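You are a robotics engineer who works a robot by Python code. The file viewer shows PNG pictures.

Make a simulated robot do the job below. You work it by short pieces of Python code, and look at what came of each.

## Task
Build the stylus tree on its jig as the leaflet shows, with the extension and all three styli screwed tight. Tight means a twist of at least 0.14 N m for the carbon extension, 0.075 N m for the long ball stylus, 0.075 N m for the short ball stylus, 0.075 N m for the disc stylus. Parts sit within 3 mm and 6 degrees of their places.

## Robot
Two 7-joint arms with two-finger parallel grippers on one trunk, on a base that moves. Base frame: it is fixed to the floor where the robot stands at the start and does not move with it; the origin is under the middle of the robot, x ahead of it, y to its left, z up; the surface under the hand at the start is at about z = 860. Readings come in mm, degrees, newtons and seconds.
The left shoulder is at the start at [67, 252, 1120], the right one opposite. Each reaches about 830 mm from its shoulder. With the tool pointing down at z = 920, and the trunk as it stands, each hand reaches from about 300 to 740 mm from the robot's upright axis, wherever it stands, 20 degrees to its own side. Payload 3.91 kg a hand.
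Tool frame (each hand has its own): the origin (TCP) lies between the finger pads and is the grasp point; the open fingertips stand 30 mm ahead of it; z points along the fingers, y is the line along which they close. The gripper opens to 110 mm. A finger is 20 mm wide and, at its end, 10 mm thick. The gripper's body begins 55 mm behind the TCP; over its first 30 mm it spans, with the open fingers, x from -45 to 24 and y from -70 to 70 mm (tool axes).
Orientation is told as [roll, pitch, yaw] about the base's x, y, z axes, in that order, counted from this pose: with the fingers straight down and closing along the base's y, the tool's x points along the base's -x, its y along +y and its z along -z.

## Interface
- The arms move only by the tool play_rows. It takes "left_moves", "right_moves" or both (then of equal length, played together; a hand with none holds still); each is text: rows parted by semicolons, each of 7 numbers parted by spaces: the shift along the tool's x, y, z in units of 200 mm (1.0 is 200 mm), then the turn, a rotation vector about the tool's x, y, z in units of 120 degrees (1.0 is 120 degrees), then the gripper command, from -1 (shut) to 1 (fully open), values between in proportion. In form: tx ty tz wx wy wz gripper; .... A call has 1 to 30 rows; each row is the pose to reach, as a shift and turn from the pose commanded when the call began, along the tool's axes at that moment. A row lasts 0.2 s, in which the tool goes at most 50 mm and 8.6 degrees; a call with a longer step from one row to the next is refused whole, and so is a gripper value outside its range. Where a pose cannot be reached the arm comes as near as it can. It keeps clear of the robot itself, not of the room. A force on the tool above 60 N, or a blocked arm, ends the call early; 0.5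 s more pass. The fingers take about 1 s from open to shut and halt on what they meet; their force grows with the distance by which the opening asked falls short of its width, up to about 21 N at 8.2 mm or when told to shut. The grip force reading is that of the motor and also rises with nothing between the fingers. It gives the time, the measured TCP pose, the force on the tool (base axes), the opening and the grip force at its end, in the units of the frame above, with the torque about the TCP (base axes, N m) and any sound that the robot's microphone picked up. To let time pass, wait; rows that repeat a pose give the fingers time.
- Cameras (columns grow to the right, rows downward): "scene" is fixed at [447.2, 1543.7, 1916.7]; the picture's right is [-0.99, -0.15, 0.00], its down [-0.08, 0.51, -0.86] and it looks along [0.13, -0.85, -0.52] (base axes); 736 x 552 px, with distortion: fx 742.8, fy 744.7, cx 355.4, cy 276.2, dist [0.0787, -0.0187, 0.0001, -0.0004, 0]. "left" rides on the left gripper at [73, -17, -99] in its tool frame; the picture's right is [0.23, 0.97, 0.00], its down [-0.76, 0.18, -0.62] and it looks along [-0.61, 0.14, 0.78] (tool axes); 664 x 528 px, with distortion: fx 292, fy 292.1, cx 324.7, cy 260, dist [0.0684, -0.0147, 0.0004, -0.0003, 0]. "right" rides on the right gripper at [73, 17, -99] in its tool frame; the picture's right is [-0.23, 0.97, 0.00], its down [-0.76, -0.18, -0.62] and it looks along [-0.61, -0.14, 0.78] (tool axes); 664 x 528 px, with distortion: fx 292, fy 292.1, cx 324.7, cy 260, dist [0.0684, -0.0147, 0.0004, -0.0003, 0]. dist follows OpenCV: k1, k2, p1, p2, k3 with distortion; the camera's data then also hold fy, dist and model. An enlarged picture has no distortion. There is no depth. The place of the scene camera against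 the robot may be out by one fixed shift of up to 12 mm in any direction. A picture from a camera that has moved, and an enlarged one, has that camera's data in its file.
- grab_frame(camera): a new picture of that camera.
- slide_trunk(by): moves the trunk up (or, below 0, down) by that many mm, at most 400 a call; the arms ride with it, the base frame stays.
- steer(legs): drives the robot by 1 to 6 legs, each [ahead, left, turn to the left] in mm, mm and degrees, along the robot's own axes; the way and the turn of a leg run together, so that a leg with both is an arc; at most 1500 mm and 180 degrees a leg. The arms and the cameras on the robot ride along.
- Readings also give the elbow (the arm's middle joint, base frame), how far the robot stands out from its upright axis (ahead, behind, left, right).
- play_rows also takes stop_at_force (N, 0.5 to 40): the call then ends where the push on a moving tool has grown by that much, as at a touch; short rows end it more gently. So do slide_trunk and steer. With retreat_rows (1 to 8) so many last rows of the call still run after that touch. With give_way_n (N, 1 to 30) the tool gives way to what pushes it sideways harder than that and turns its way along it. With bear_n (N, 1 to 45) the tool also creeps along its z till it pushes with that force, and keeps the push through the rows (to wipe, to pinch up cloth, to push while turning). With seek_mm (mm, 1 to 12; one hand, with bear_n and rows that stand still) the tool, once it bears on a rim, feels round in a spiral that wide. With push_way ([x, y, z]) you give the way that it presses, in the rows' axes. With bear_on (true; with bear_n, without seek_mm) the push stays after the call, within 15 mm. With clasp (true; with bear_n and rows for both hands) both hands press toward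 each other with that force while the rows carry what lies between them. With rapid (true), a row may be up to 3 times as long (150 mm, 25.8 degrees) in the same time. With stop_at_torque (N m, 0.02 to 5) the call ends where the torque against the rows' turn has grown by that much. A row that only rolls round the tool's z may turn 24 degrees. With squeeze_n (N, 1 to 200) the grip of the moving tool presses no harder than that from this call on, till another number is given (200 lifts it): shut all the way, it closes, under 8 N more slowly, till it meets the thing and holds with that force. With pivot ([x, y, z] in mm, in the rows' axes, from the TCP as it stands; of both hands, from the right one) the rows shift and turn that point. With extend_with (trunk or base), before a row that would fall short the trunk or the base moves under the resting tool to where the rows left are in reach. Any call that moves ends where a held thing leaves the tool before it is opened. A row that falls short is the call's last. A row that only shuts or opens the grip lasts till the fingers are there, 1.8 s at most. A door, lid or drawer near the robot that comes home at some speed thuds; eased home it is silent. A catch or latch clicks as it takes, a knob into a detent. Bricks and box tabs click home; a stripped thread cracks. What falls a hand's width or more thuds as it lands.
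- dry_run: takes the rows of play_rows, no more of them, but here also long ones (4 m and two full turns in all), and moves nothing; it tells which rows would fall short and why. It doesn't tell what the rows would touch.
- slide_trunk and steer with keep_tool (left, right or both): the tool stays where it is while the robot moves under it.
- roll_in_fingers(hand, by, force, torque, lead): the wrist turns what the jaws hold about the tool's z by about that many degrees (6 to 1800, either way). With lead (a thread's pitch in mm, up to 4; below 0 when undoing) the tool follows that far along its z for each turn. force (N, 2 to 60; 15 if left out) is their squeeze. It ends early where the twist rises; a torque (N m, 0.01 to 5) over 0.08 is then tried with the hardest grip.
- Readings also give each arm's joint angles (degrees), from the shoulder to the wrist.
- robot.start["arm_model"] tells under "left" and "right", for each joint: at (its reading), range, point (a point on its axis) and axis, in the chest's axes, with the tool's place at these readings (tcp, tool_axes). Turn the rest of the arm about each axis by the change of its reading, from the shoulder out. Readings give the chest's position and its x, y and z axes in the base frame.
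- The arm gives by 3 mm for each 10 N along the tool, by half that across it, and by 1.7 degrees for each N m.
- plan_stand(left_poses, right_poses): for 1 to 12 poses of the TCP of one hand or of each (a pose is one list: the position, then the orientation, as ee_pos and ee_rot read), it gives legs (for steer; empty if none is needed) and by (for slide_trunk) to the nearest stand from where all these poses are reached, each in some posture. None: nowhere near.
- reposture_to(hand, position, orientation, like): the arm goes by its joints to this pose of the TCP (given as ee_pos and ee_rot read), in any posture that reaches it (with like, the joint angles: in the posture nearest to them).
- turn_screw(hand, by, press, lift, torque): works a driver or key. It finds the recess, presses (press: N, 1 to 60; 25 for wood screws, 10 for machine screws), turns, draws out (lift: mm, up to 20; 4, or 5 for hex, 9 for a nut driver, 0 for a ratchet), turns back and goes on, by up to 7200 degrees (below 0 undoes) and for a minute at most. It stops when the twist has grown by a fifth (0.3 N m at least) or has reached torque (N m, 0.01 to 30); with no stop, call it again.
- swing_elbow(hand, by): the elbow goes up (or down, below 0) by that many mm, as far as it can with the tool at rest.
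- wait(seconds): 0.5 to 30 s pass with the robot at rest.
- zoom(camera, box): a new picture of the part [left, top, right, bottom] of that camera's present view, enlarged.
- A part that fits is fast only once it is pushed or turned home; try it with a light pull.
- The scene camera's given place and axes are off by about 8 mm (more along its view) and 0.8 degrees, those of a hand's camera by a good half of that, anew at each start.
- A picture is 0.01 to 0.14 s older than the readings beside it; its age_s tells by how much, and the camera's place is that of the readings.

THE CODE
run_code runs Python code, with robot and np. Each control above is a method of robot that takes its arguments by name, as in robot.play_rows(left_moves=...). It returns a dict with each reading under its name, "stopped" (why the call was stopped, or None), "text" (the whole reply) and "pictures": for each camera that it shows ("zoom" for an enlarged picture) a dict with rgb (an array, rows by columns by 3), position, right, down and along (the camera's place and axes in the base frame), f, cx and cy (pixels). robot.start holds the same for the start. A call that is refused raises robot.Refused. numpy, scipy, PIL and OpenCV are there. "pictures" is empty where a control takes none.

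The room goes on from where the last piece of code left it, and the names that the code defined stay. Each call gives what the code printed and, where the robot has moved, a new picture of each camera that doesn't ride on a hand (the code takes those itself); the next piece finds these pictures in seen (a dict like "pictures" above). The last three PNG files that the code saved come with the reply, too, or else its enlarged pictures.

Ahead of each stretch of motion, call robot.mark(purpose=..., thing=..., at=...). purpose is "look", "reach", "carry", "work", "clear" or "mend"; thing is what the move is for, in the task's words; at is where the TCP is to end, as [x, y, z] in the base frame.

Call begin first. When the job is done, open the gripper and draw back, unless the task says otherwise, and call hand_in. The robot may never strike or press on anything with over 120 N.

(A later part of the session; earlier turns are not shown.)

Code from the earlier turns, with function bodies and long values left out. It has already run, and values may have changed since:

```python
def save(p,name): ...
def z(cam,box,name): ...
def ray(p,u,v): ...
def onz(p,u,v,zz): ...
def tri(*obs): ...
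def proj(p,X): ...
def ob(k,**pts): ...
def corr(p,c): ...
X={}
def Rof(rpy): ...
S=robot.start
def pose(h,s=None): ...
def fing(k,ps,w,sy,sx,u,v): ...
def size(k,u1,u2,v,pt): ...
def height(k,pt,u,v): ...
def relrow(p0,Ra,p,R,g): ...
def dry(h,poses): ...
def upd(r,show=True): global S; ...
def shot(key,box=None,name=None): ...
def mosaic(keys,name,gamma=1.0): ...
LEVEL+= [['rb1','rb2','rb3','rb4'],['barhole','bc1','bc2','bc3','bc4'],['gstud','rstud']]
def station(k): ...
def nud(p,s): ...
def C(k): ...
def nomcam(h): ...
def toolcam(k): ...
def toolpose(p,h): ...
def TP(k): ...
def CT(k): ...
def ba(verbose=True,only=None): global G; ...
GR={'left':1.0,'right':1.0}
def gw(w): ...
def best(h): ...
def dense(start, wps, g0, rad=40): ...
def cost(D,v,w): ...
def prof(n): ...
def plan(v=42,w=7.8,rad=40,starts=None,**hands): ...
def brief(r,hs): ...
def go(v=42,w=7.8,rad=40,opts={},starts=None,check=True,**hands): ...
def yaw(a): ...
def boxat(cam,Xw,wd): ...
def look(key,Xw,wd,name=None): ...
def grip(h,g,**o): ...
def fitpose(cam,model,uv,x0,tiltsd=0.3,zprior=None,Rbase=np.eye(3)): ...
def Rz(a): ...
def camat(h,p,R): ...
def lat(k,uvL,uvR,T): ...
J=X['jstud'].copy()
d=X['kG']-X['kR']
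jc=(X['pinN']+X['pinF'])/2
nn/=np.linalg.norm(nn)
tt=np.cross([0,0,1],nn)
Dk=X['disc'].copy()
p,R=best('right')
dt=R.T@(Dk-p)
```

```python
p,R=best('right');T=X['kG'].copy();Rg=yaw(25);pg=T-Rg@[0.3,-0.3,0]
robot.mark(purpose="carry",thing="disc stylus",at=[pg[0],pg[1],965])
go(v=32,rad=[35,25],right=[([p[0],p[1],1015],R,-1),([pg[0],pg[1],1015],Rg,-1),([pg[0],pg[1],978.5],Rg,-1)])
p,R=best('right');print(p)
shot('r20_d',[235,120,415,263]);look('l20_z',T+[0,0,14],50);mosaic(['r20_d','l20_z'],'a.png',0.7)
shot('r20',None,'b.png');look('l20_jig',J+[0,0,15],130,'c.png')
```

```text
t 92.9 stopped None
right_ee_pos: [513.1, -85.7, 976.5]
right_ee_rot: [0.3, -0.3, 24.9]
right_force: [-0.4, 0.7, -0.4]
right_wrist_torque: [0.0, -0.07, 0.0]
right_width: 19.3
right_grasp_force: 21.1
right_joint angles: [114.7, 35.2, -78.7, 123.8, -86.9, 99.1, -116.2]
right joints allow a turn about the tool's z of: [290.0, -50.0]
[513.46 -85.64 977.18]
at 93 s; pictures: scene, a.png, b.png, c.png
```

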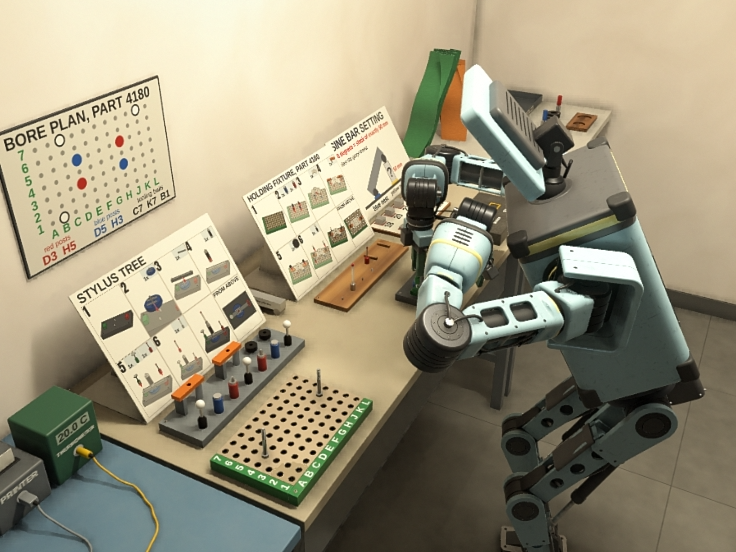

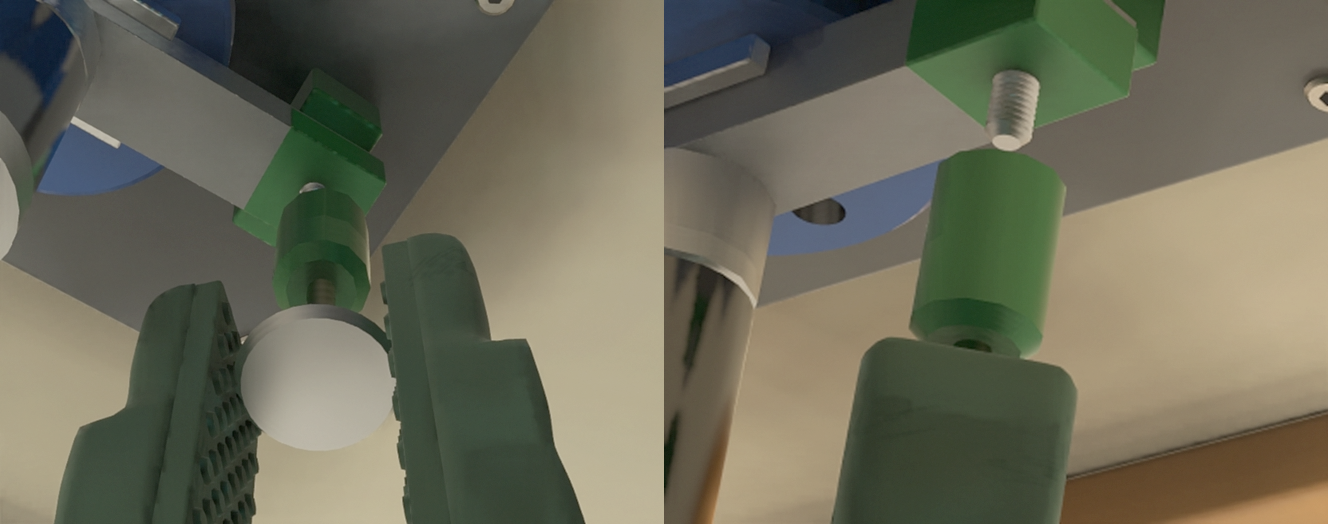

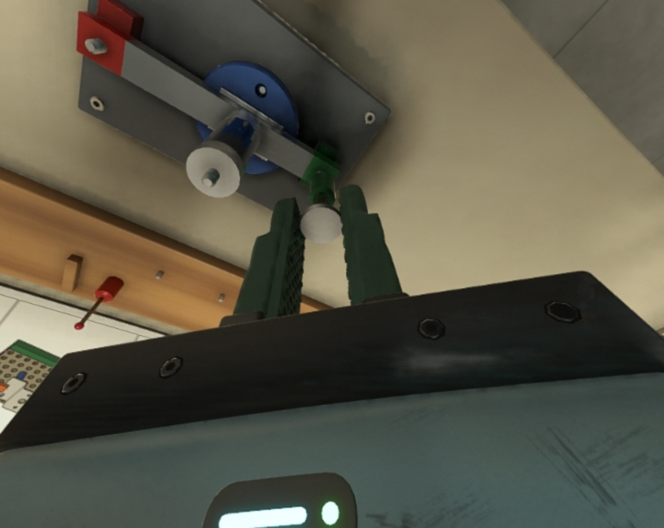

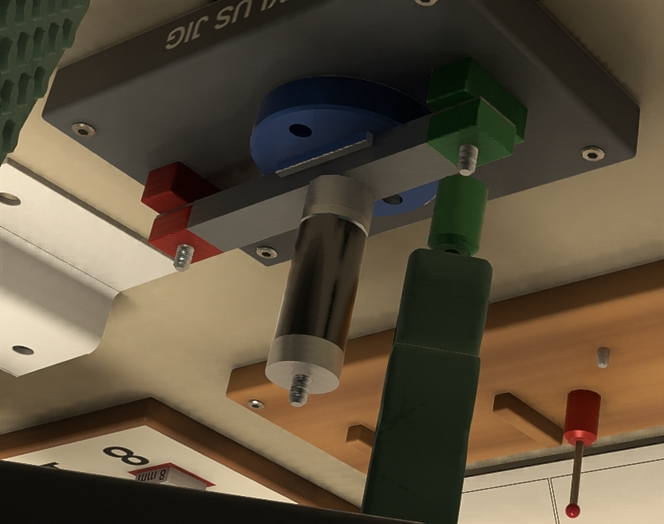

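```python
print('left: stud',lat('l20_z',(326,105),(373,105),T),lat('l20_z',(342,143),(342,143),T),'foot',lat('l20_z',(271,180),(401,200),T),'upper',lat('l20_z',(249,305),(381,325),T))
print('right: stud',lat('r20_d',(299,192),(326,189),T),'foot',lat('r20_d',(281,220),(366,222),T),'disc',lat('r20_d',(319.5,385),(319.5,385),T))
shot('r20_z',[295,150,345,190],'a.png')
```

```text
left: stud (-0.86, array([0.89, 0.45]), 4.93) (-1.01, array([0.89, 0.45]), 0.0) foot (-0.82, array([0.89, 0.45]), 13.78) upper (-0.9, array([0.89, 0.45]), 13.7)
right: stud (-0.92, array([-0.22,  0.98]), 4.43) foot (0.75, array([-0.22,  0.98]), 13.14) disc (-0.14, array([-0.22,  0.98]), 0.0)
at 93 s; pictures: a.png
```

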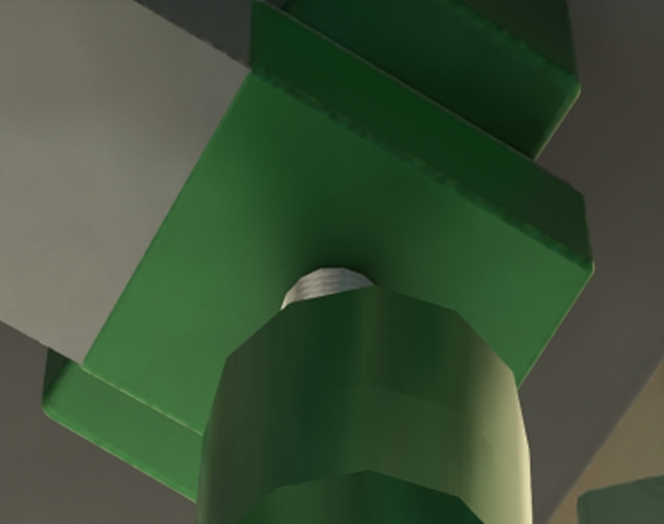

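```python
a=lat('r20_z',(330,267),(330,267),T);b=lat('r20_z',(204,440),(529,450),T);print(a,b)
off=np.linalg.solve(np.array([[0.89,0.45],a[1]]),[0.05,b[0]-a[0]]);print('off',off)
assert np.linalg.norm(off)<2.5
p,R=best('right');ft=np.array([0,0,60.9]);Rg=yaw(25)
q=p+R@ft-np.r_[off,0]-Rg@ft
go(v=3,rad=1,right=[([q[0],q[1],973.5],Rg,-1),([q[0],q[1],962],Rg,-1)],opts=dict(stop_at_force=2))
p,R=best('right');print(q,p,'foot',p+R@ft)
shot('r21_d',[235,120,415,263]);look('l21_z',T+[0,0,14],50);mosaic(['r21_d','l21_z'],'a.png',0.7)
```

```text
(-0.88, array([-0.22,  0.98]), 0.0) (0.62, array([-0.22,  0.98]), 13.74)
off [-0.65  1.39]
t 94.9 stopped stopped in row 8 (right hand): the force on the tool changed by as much as was asked; the commanded pose now lies on the row's line, as far along as the tool got
right_ee_pos: [514.3, -85.5, 965.5]
right_ee_rot: [-0.4, -0.1, 24.9]
right_force: [-0.1, -0.3, 0.7]
right_wrist_torque: [-0.03, -0.06, 0.02]
right_width: 19.3
right_grasp_force: 20.6
right_joint angles: [113.6, 35.1, -79.7, 123.9, -88.7, 98.8, -116.1]
right joints allow a turn about the tool's z of: [290.0, -50.0]
stopped in row 8 (right hand): the force on the tool changed by as much as was asked; the commanded pose now lies on the row's line, as far along as the tool got
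[514.27 -86.71 977.18] [513.88 -85.68 965.56] foot [514.14 -86.01 904.66]
at 95 s; pictures: scene, a.png
```

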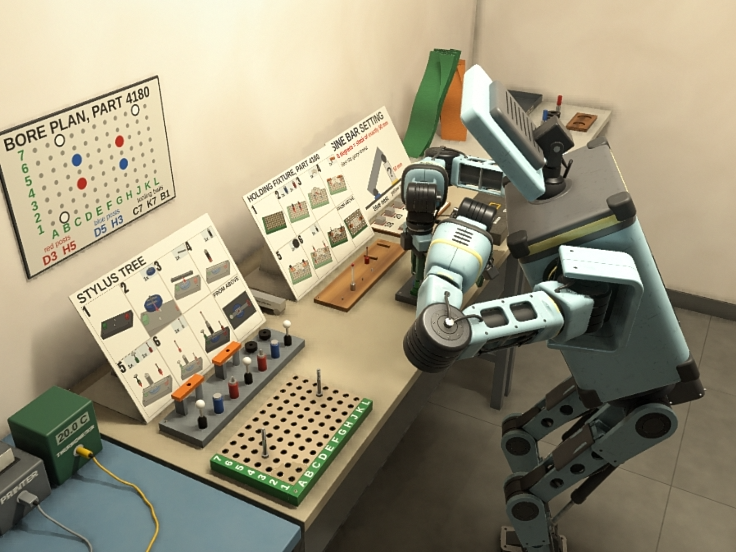

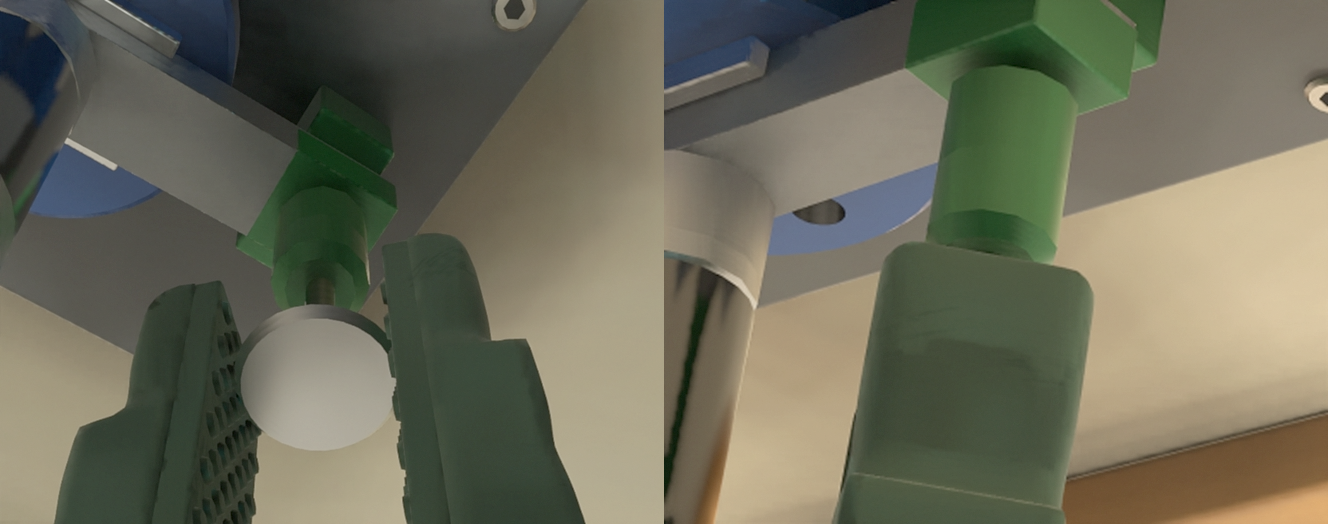

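```python
robot.mark(purpose="work",thing="disc stylus",at=[p[0],p[1],p[2]-2.5])
r=upd(robot.roll_in_fingers(hand='right',by=1440,force=15,torque=0.11,lead=0.8),False);brief(r,['right'])
GR['right']=gw(r['right_width'])
p,R=best('right');print(p)
shot('r22_d',[235,120,415,263]);look('l22_z',T+[0,0,14],50);mosaic(['r22_d','l22_z'],'a.png',0.7)
shot('r22',None,'b.png');look('l22_jig',J+[0,0,15],130,'c.png')
```

```text
t 139.2 stopped the twist at the wrist rose to the torque asked for
right_ee_pos: [515.1, -86.0, 962.3]
right_ee_rot: [-0.8, -0.3, -90.5]
right_force: [0.2, 0.3, 0.2]
right_mean force: [-0.41, 0.38, -0.06]
right_wrist_torque: [0.01, -0.02, 0.0]
right_width: 31.4
right_grasp_force: 0.0
right_joint angles: [100.0, 31.5, -65.3, 123.1, -94.2, 111.1, -1.5]
fingers rolled: 1072.0
strokes: 8
stopped: the twist at the wrist rose to the torque asked for
[514.96 -85.55 962.64]
at 139 s; pictures: scene, a.png, b.png, c.png
```

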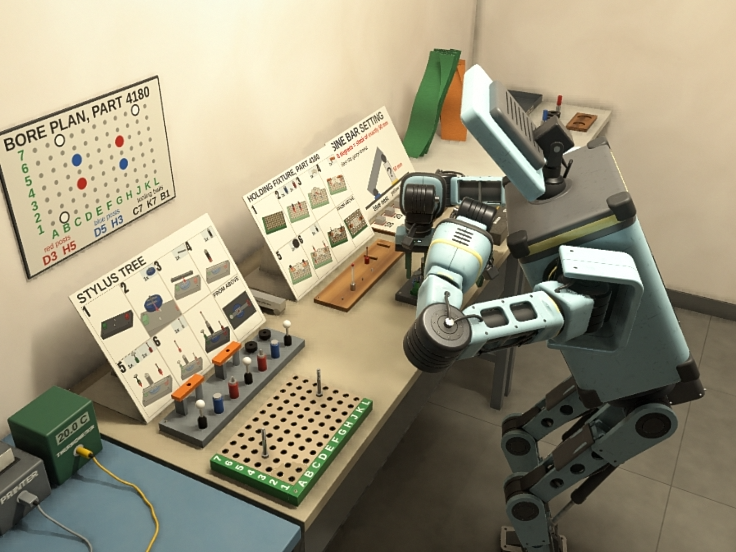

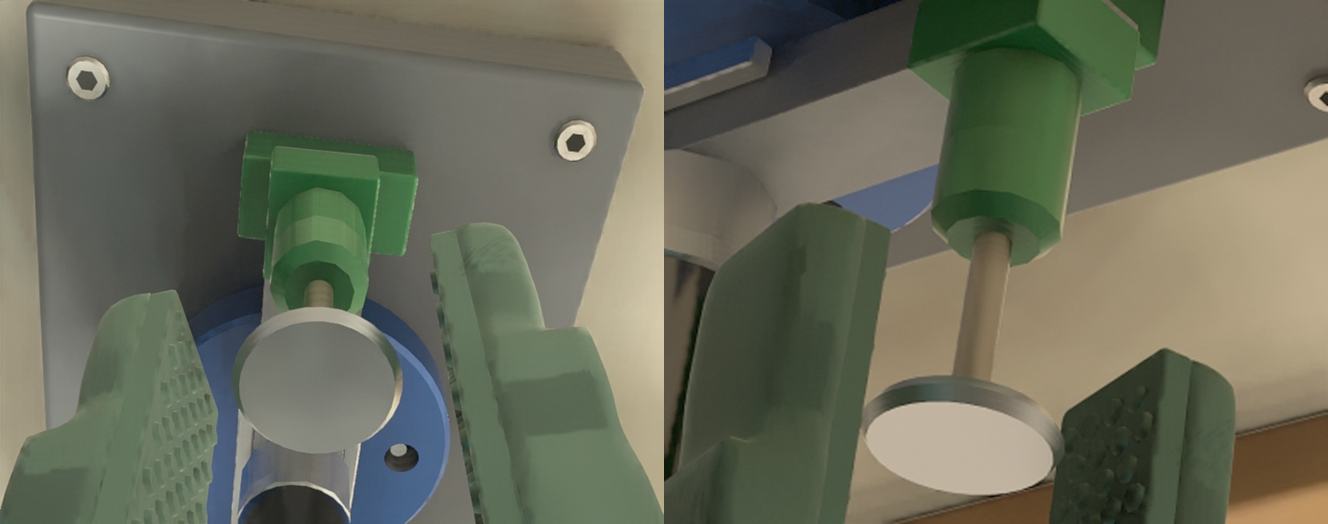

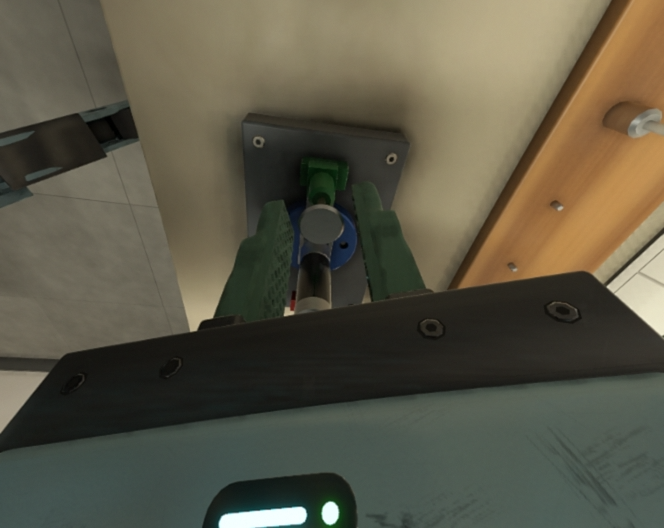

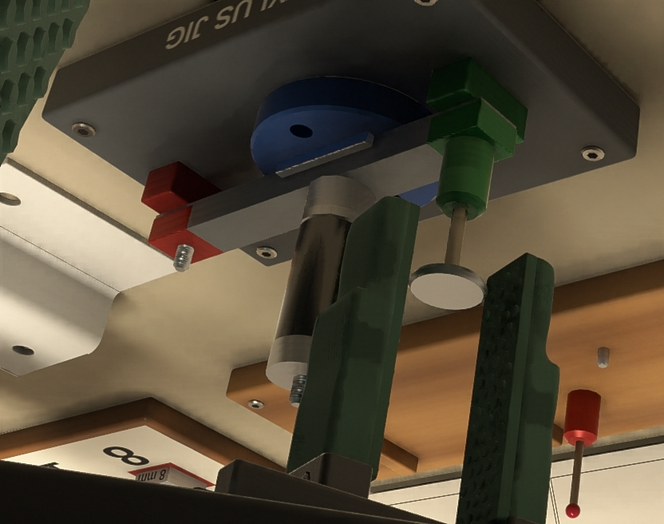

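```python
Rk=X['rball'].copy()
p,R=best('right')
robot.mark(purpose="reach",thing="short ball stylus",at=[Rk[0],Rk[1],910])
go(rad=[30,35],right=[([p[0],p[1],1028],R,GR['right']),([Rk[0],Rk[1],1022],yaw(-51),GR['right']),([Rk[0],Rk[1],955],yaw(-50),GR['right'])])
p,R=best('right');print(p)
shot('r23',None,'a.png');look('r23_r',Rk+[0,0,-20],180,'b.png');look('l23_jig',J+[0,0,15],130,'c.png')
```

```text
t 141.8 stopped None
right_ee_pos: [661.6, -241.2, 954.3]
right_ee_rot: [0.0, 0.0, -50.4]
right_force: [0.5, 0.7, 0.5]
right_wrist_torque: [0.01, 0.01, 0.0]
right_width: 31.4
right_grasp_force: 0.0
right_joint angles: [115.2, 47.9, -83.4, 95.7, -91.3, 94.9, -81.8]
right joints allow a turn about the tool's z of: [250.0, -90.0]
[ 661.31 -240.97  954.41]
at 142 s; pictures: scene, a.png, b.png, c.png
```

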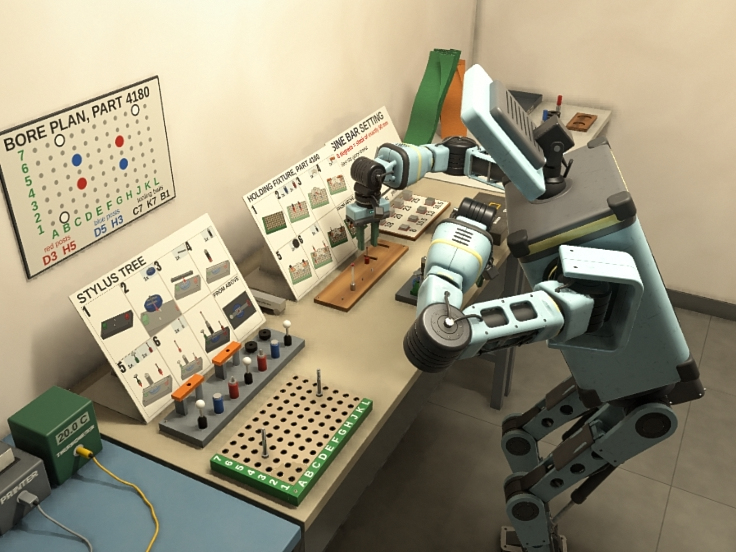

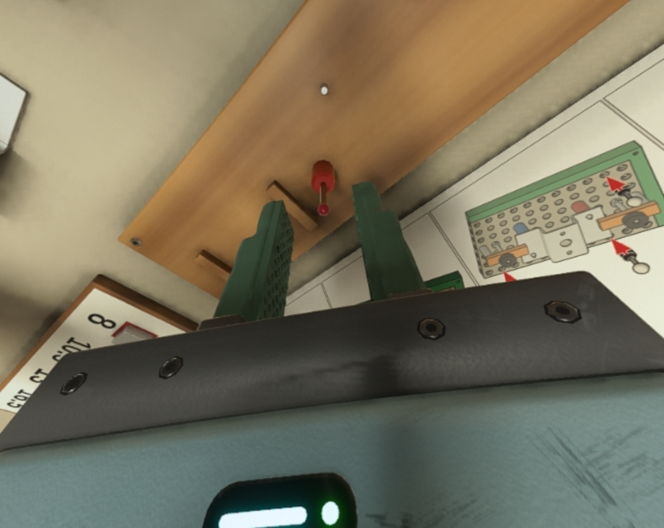

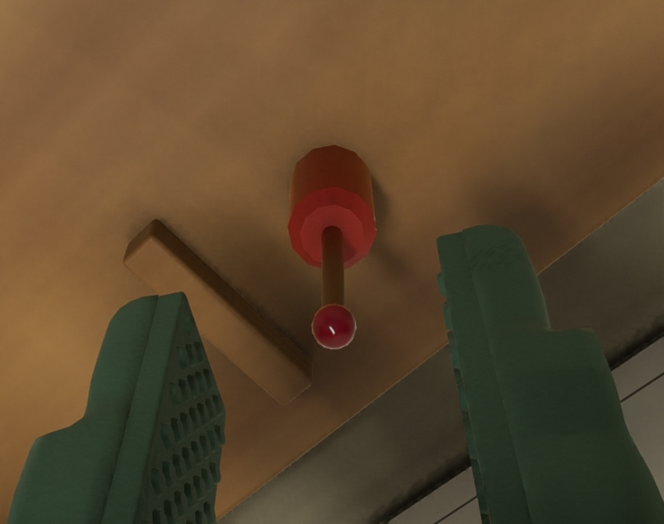

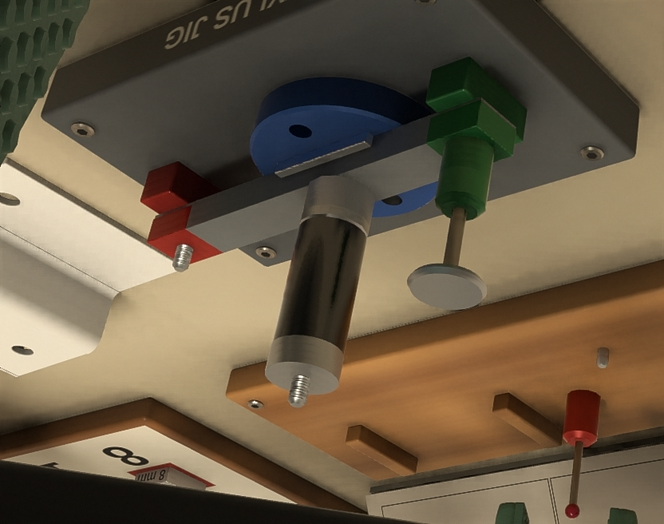

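```python
ob('r23_r',rball=(333.5,326.5));ob('r23',peg=(324.3,91))
ba(only=['rball','rsh'])
Rk=X['rball'].copy();p,R=best('right');print(R.T@(Rk-p),'rest',[R.T@(onz(C('r23_r'),u,v,879.5)-p) for u,v in((150,235),(311,384))])
go(v=14,rad=5,right=[([Rk[0],Rk[1],943],yaw(-50),GR['right']),([Rk[0],Rk[1],909.5],yaw(-50),gw(25))])
p,R=best('right');dt=R.T@(Rk-p);print(p,dt)
shot('r24_r',[235,150,415,293])
assert np.linalg.norm(dt[:2])<1.6
r=grip('right',-1)
shot('r25_r',[235,150,415,293]);mosaic(['r24_r','r25_r'],'a.png',0.7);look('l25_r',Rk+[0,0,-25],70,'b.png')
```

```text
rball [ 661.92 -240.9   922.81] [0.3  0.31 0.66]
rsh [ 661.96 -240.85  893.91] [0.36 0.37 0.75]
s [ 2.36  2.7  12.78  0.04  0.74  0.47] [3.   3.06 2.48 0.09 0.09 0.07]
l [-2.51 -2.02 -2.58  0.18  0.2   0.04] [0.17 0.34 0.56 0.05 0.04 0.03]
r [-0.54  3.06  4.05  0.02  0.84 -0.04] [0.14 0.34 0.56 0.05 0.05 0.03]
G [ 23.72 -64.6   45.37  24.92   9.62   0.55  29.5 ] cost 81.44545683216283 676 bad [('r9', 'scFR', array([-0.05,  0.81])), ('s_tray', 'bc3', array([-0.18,  0.71]))]
[-0.78  0.76 31.45] rest [array([ -0.09, -30.58,  74.75]), array([-34.87, -10.88,  74.78])]
t 143.5 stopped None
right_ee_pos: [662.2, -240.9, 909.5]
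right_ee_rot: [-0.1, -0.1, -49.6]
right_force: [0.0, -0.1, 0.8]
right_wrist_torque: [0.0, 0.02, -0.01]
right_width: 25.6
right_grasp_force: 0.2
right_joint angles: [110.9, 47.7, -84.8, 95.1, -94.7, 90.5, -83.1]
right joints allow a turn about the tool's z of: [250.0, -90.0]
[ 662.03 -241.04  909.41] [  0.15  -0.02 -13.41]
t 144.0 stopped None
right_ee_pos: [662.0, -242.4, 911.3]
right_ee_rot: [-0.1, -0.1, -49.6]
right_force: [-0.3, -0.3, 0.4]
right_mean force: [-0.25, -0.2, -0.15]
right_wrist_torque: [0.01, 0.0, -0.01]
right_width: 12.7
right_grasp_force: 20.6
right_joint angles: [111.0, 47.8, -84.8, 95.2, -94.6, 90.7, -83.1]
right joints allow a turn about the tool's z of: [250.0, -90.0]
at 144 s; pictures: scene, a.png, b.png
```

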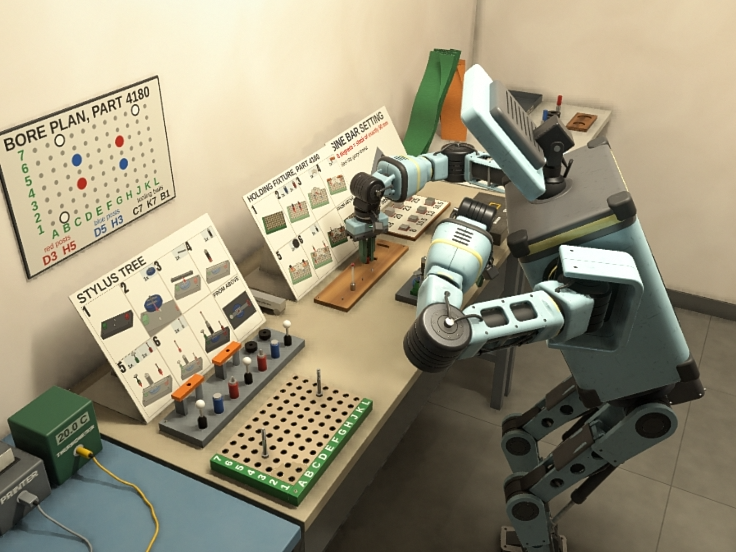

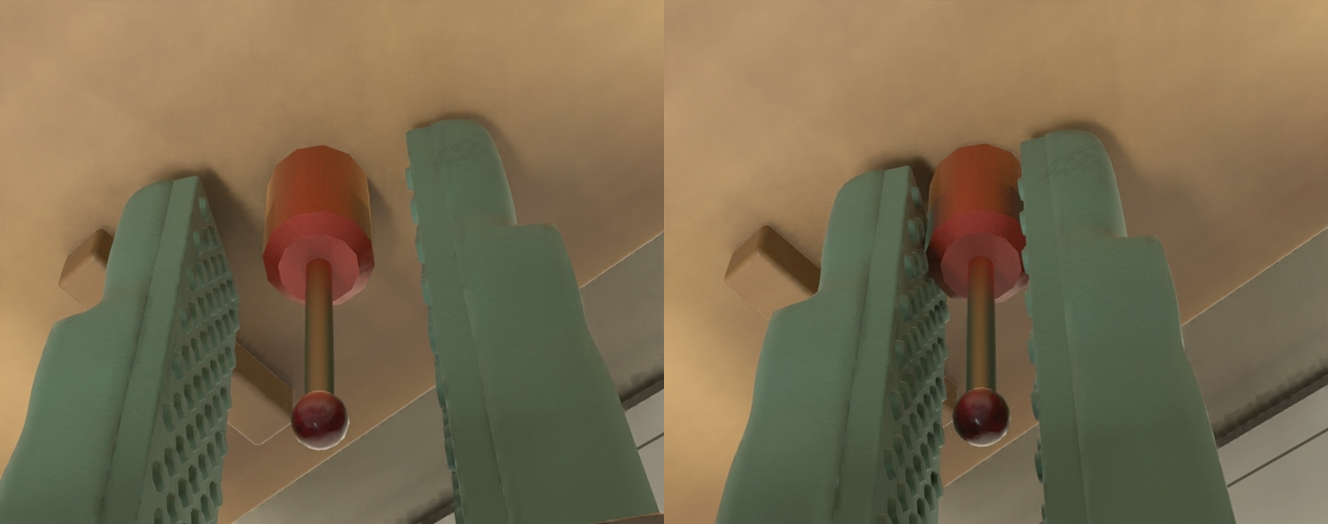

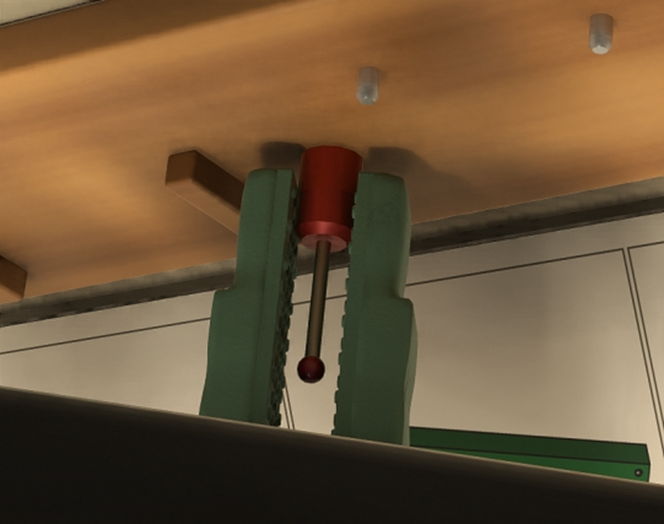

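```python
p,R=best('right');T=X['kR'].copy();Rg=yaw(18);pg=T-Rg@[0.1,-0.2,0]
robot.mark(purpose="carry",thing="short ball stylus",at=[pg[0],pg[1],940])
go(v=34,rad=[40,25],right=[([p[0],p[1],990],R,-1),([pg[0],pg[1],992],Rg,-1),([pg[0],pg[1],959],Rg,-1)])
p,R=best('right');print(p)
shot('r26_r',[235,150,415,293]);look('l26_z',T+[0,0,14],50);mosaic(['r26_r','l26_z'],'a.png',0.7)
shot('r26',None,'b.png');shot('r26_z',[290,165,350,213],'c.png')
```

```text
t 147.1 stopped None
right_ee_pos: [475.9, -193.3, 958.3]
right_ee_rot: [-0.1, 0.1, 17.8]
right_force: [0.1, -0.2, 0.4]
right_wrist_torque: [0.04, 0.0, -0.03]
right_width: 12.7
right_grasp_force: 21.3
right_joint angles: [114.1, 58.2, -80.5, 136.9, -86.7, 95.8, -118.9]
right joints allow a turn about the tool's z of: [290.0, -50.0]
[ 475.69 -193.53  958.89]
at 147 s; pictures: scene, a.png, b.png, c.png
```

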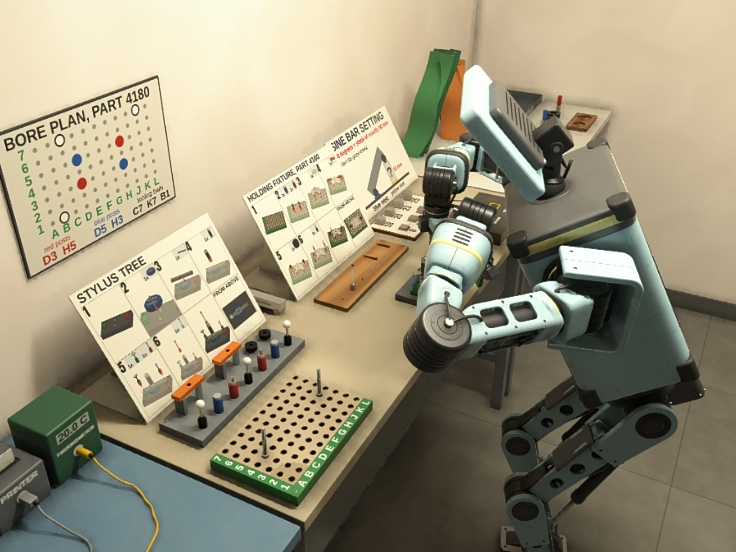

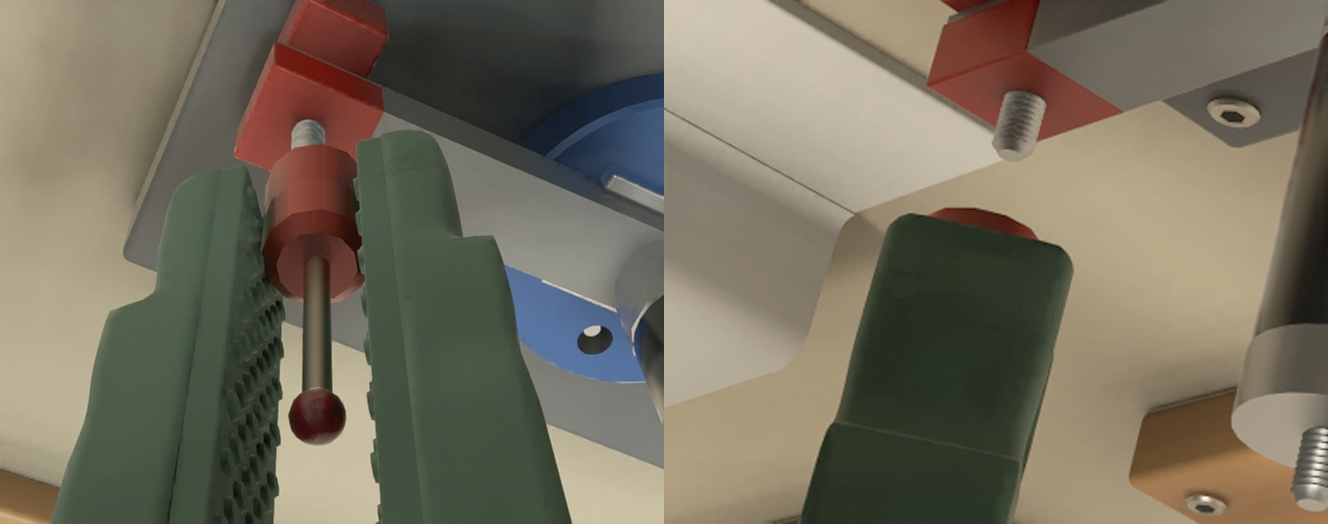

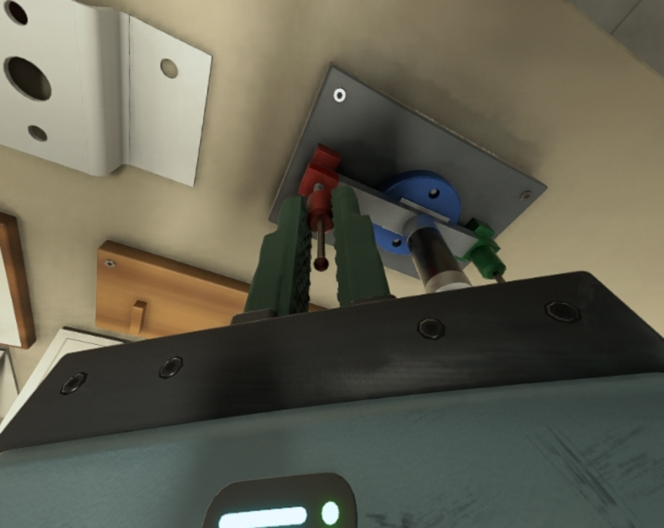

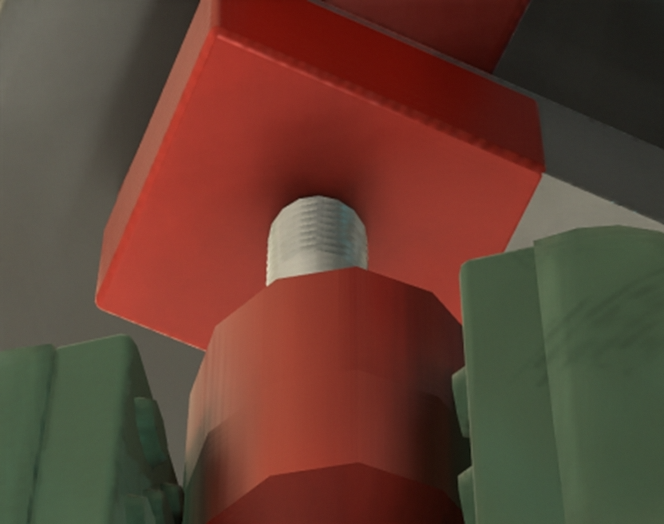

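```python
ls=lat('l26_z',(333,118),(378,124),T);lf=lat('l26_z',(215,260),(399,300),T);la=lat('l26_z',(265,213),(373,238),T)
rs=lat('r26_z',(267,255),(368,255),T);rf=lat('r26_r',(304,300),(330.5,300),T);re=lat('r26_z',(187,440),(187,440),T);rb=lat('r26_r',(317.3,416),(317.3,416),T)
print(ls,lf,la);print(rs,rf,re,rb)
# for comparison: finger against body with the extension and the disc
print(lat('l14_z',(150,400),(384,420),J),lat('l20_z',(190,400),(411,420),X['kG']))
o,d=ray(CT('r26_r'),317.3,416);print(o+d*(-13.2-o[2])/d[2])
```

```text
(-1.14, array([0.96, 0.28]), 5.26) (-1.6, array([0.96, 0.28]), 21.43) (-1.98, array([0.96, 0.28]), 12.73)
(-0.35, array([-0.07,  1.  ]), 5.16) (1.04, array([-0.07,  1.  ]), 3.18) (-6.21, array([-0.07,  1.  ]), 0.0) (1.06, array([-0.07,  1.  ]), 0.0)
(-2.13, array([0.93, 0.37]), 21.74) (-0.77, array([0.89, 0.45]), 22.36)
[  1.16  -0.04 -13.2 ]
at 147 s; pictures: none, as the robot has not moved
```

```python
off=np.linalg.solve(np.array([ls[1],rs[1]]),[-0.85,rf[0]-rs[0]]);print('off',off)
p,R=best('right');ft=np.array([0,0,36.3]);Rg=yaw(18)
q=p+R@ft-np.r_[off,0]-Rg@ft
go(v=4,rad=2,right=[([q[0],q[1],951],Rg,-1),([q[0],q[1],937.5],Rg,-1)],opts=dict(stop_at_force=2))
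p,R=best('right');print(q,p,'foot',p+R@ft)
shot('r27_r',[235,150,415,293]);look('l27_z',T+[0,0,14],50);mosaic(['r27_r','l27_z'],'a.png',0.7)
```

```text
off [-1.26  1.31]
t 148.8 stopped stopped in row 6 (right hand): the force on the tool changed by as much as was asked; the commanded pose now lies on the row's line, as far along as the tool got
right_ee_pos: [476.7, -194.0, 945.9]
right_ee_rot: [-0.1, -0.4, 17.8]
right_force: [0.5, 1.8, -2.3]
right_wrist_torque: [-0.01, 0.0, -0.02]
right_width: 12.7
right_grasp_force: 21.1
right_joint angles: [112.2, 58.5, -81.3, 137.2, -89.6, 94.7, -119.1]
right joints allow a turn about the tool's z of: [290.0, -50.0]
stopped in row 6 (right hand): the force on the tool changed by as much as was asked; the commanded pose now lies on the row's line, as far along as the tool got
[ 476.88 -194.92  958.89] [ 477.1  -193.61  945.89] foot [ 477.34 -193.59  909.59]
at 149 s; pictures: scene, a.png
```

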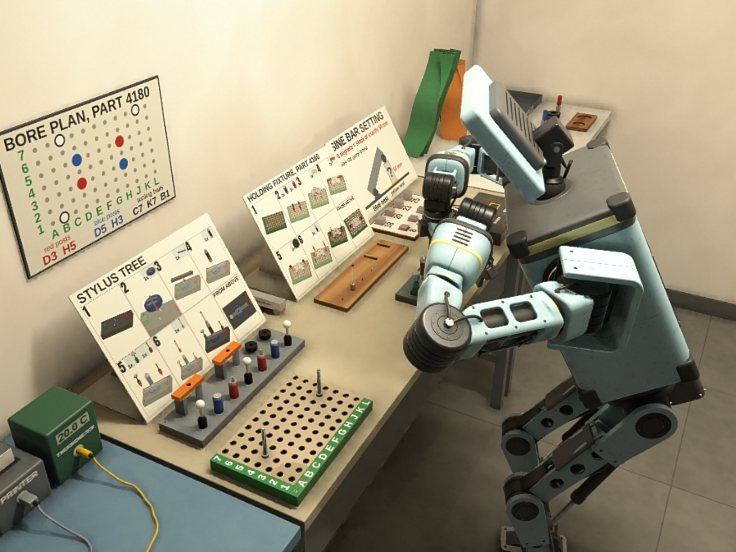

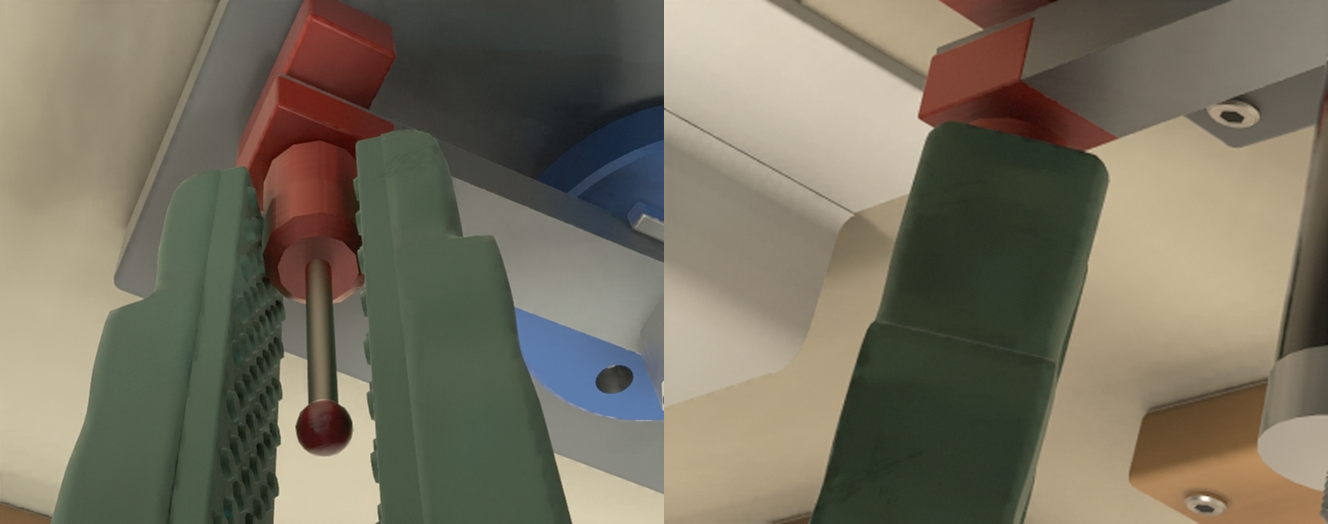

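```python
look('l27_jig',J+[0,0,15],130);mosaic(['l23_jig','l27_jig'],'a.png',0.7);shot('r27',None,'b.png');look('s27',J+[0,0,15],70,'c.png')
```

```text
at 149 s; pictures: a.png, b.png, c.png
```

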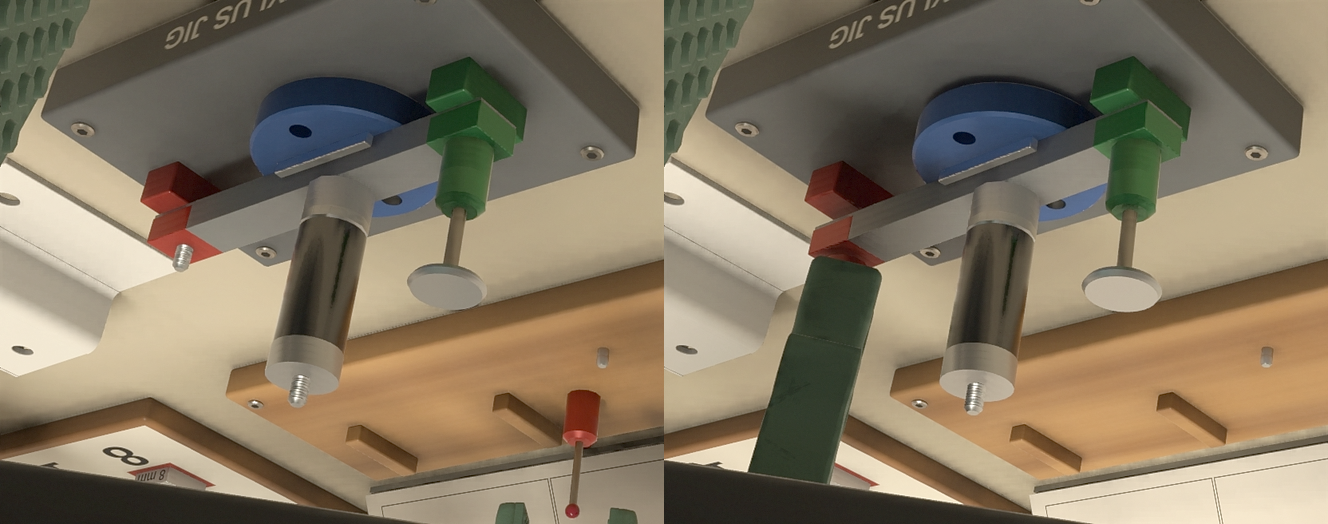

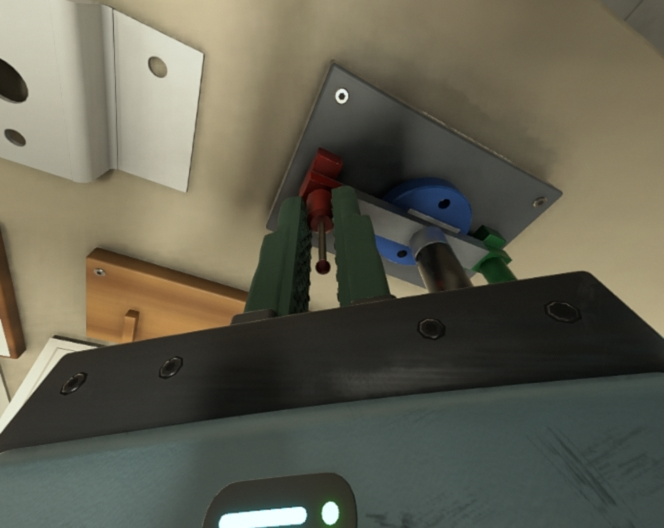

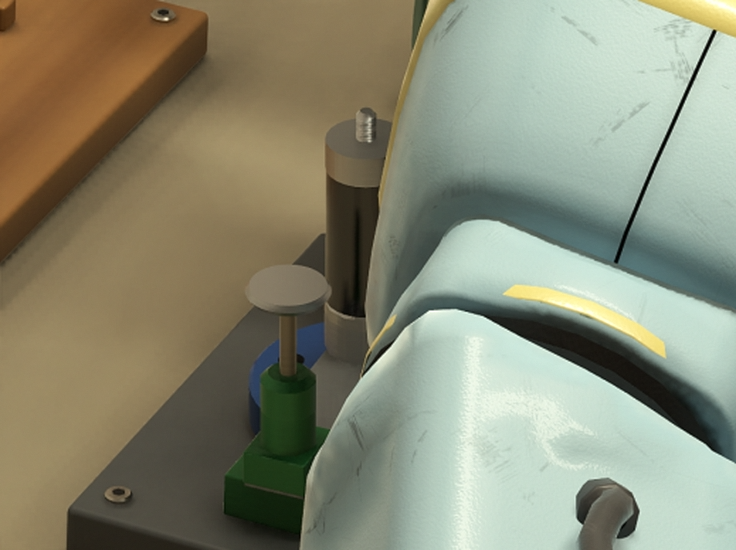

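```python
p,R=best('right')
robot.mark(purpose="carry",thing="short ball stylus",at=[p[0]-0.5,p[1]-0.9,940.5])
go(v=2.5,right=[([p[0]-0.5,p[1]-0.9,940.5],yaw(18),-1)],opts=dict(stop_at_force=7))
p,R=best('right');print(p,'foot',p+R@ft)
shot('r28_r',[235,150,415,293]);look('l28_z',T+[0,0,14],50);mosaic(['r28_r','l28_z'],'a.png',0.7)
look('l28_jig',J+[0,0,15],130);mosaic(['l23_jig','l28_jig'],'b.png',0.7)
```

```text
t 150.0 stopped None
right_ee_pos: [476.3, -196.0, 940.3]
right_ee_rot: [0.3, -0.2, 18.3]
right_force: [0.1, 0.4, 1.1]
right_wrist_torque: [0.01, -0.02, 0.01]
right_width: 12.7
right_grasp_force: 21.3
right_joint angles: [111.5, 58.8, -81.5, 137.1, -90.0, 94.2, -120.0]
right joints allow a turn about the tool's z of: [290.0, -50.0]
[ 477.22 -195.58  940.66] foot [ 477.27 -195.39  904.36]
at 150 s; pictures: scene, a.png, b.png
```

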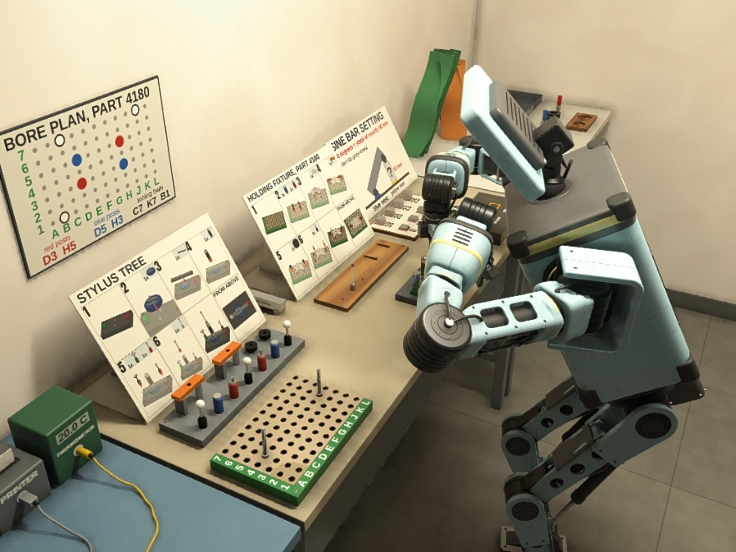

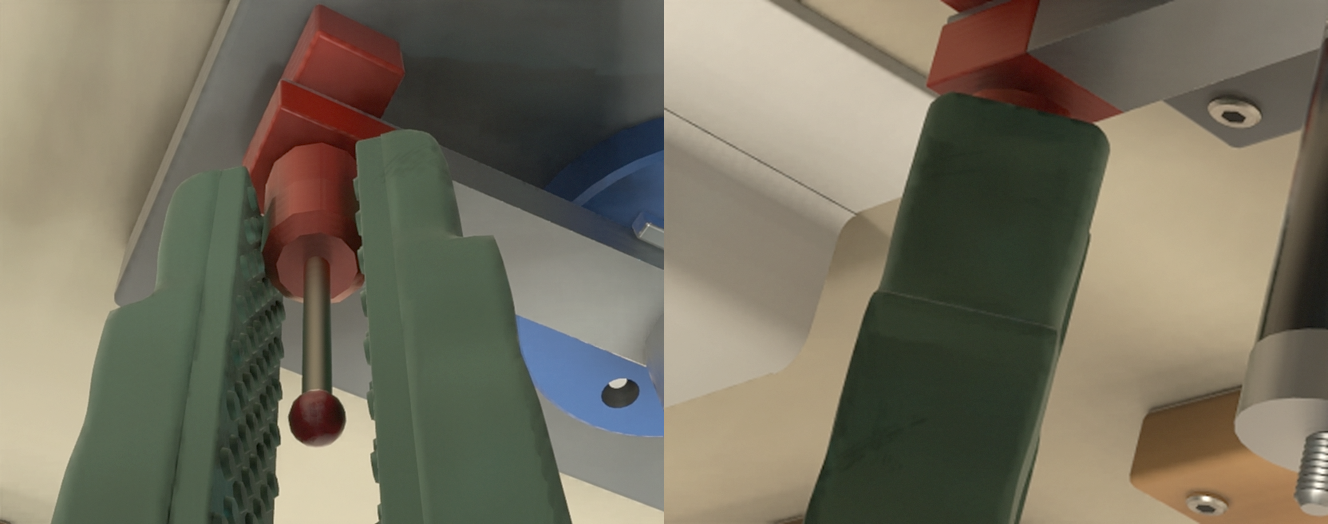

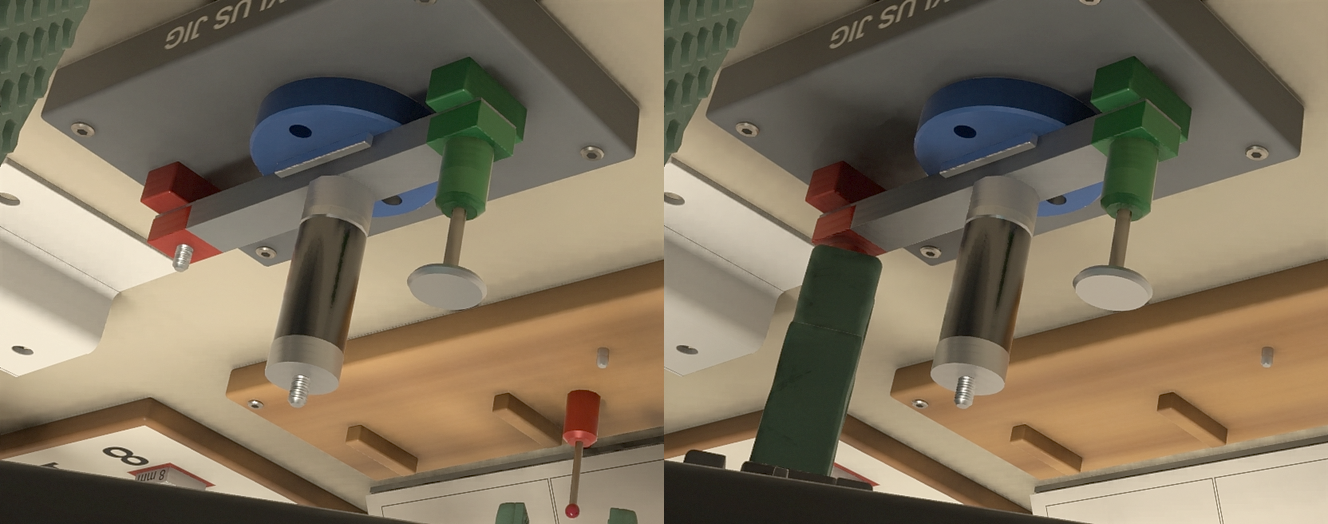

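```python
robot.mark(purpose="work",thing="short ball stylus",at=[p[0],p[1],p[2]-2.5])
r=upd(robot.roll_in_fingers(hand='right',by=1440,force=15,torque=0.11,lead=0.8),False);brief(r,['right'])
GR['right']=gw(r['right_width'])
p,R=best('right');print(p)
shot('r29_r',[235,150,415,293]);look('l29_z',T+[0,0,14],50);mosaic(['r29_r','l29_z'],'a.png',0.7)
shot('r29',None,'b.png');look('l29_jig',J+[0,0,15],130,'c.png')
```

```text
t 198.7 stopped the twist at the wrist rose to the torque asked for
right_ee_pos: [475.0, -195.0, 938.2]
right_ee_rot: [-0.7, -0.1, -102.2]
right_force: [0.0, 0.0, -0.2]
right_mean force: [0.25, 0.09, -0.25]
right_wrist_torque: [-0.01, 0.02, 0.05]
right_width: 21.8
right_grasp_force: 0.0
right_joint angles: [82.6, 50.7, -49.1, 136.9, -96.0, 113.8, -0.4]
fingers rolled: 1068.0
strokes: 9
stopped: the twist at the wrist rose to the torque asked for
[ 475.57 -194.41  938.72]
at 199 s; pictures: scene, a.png, b.png, c.png
```

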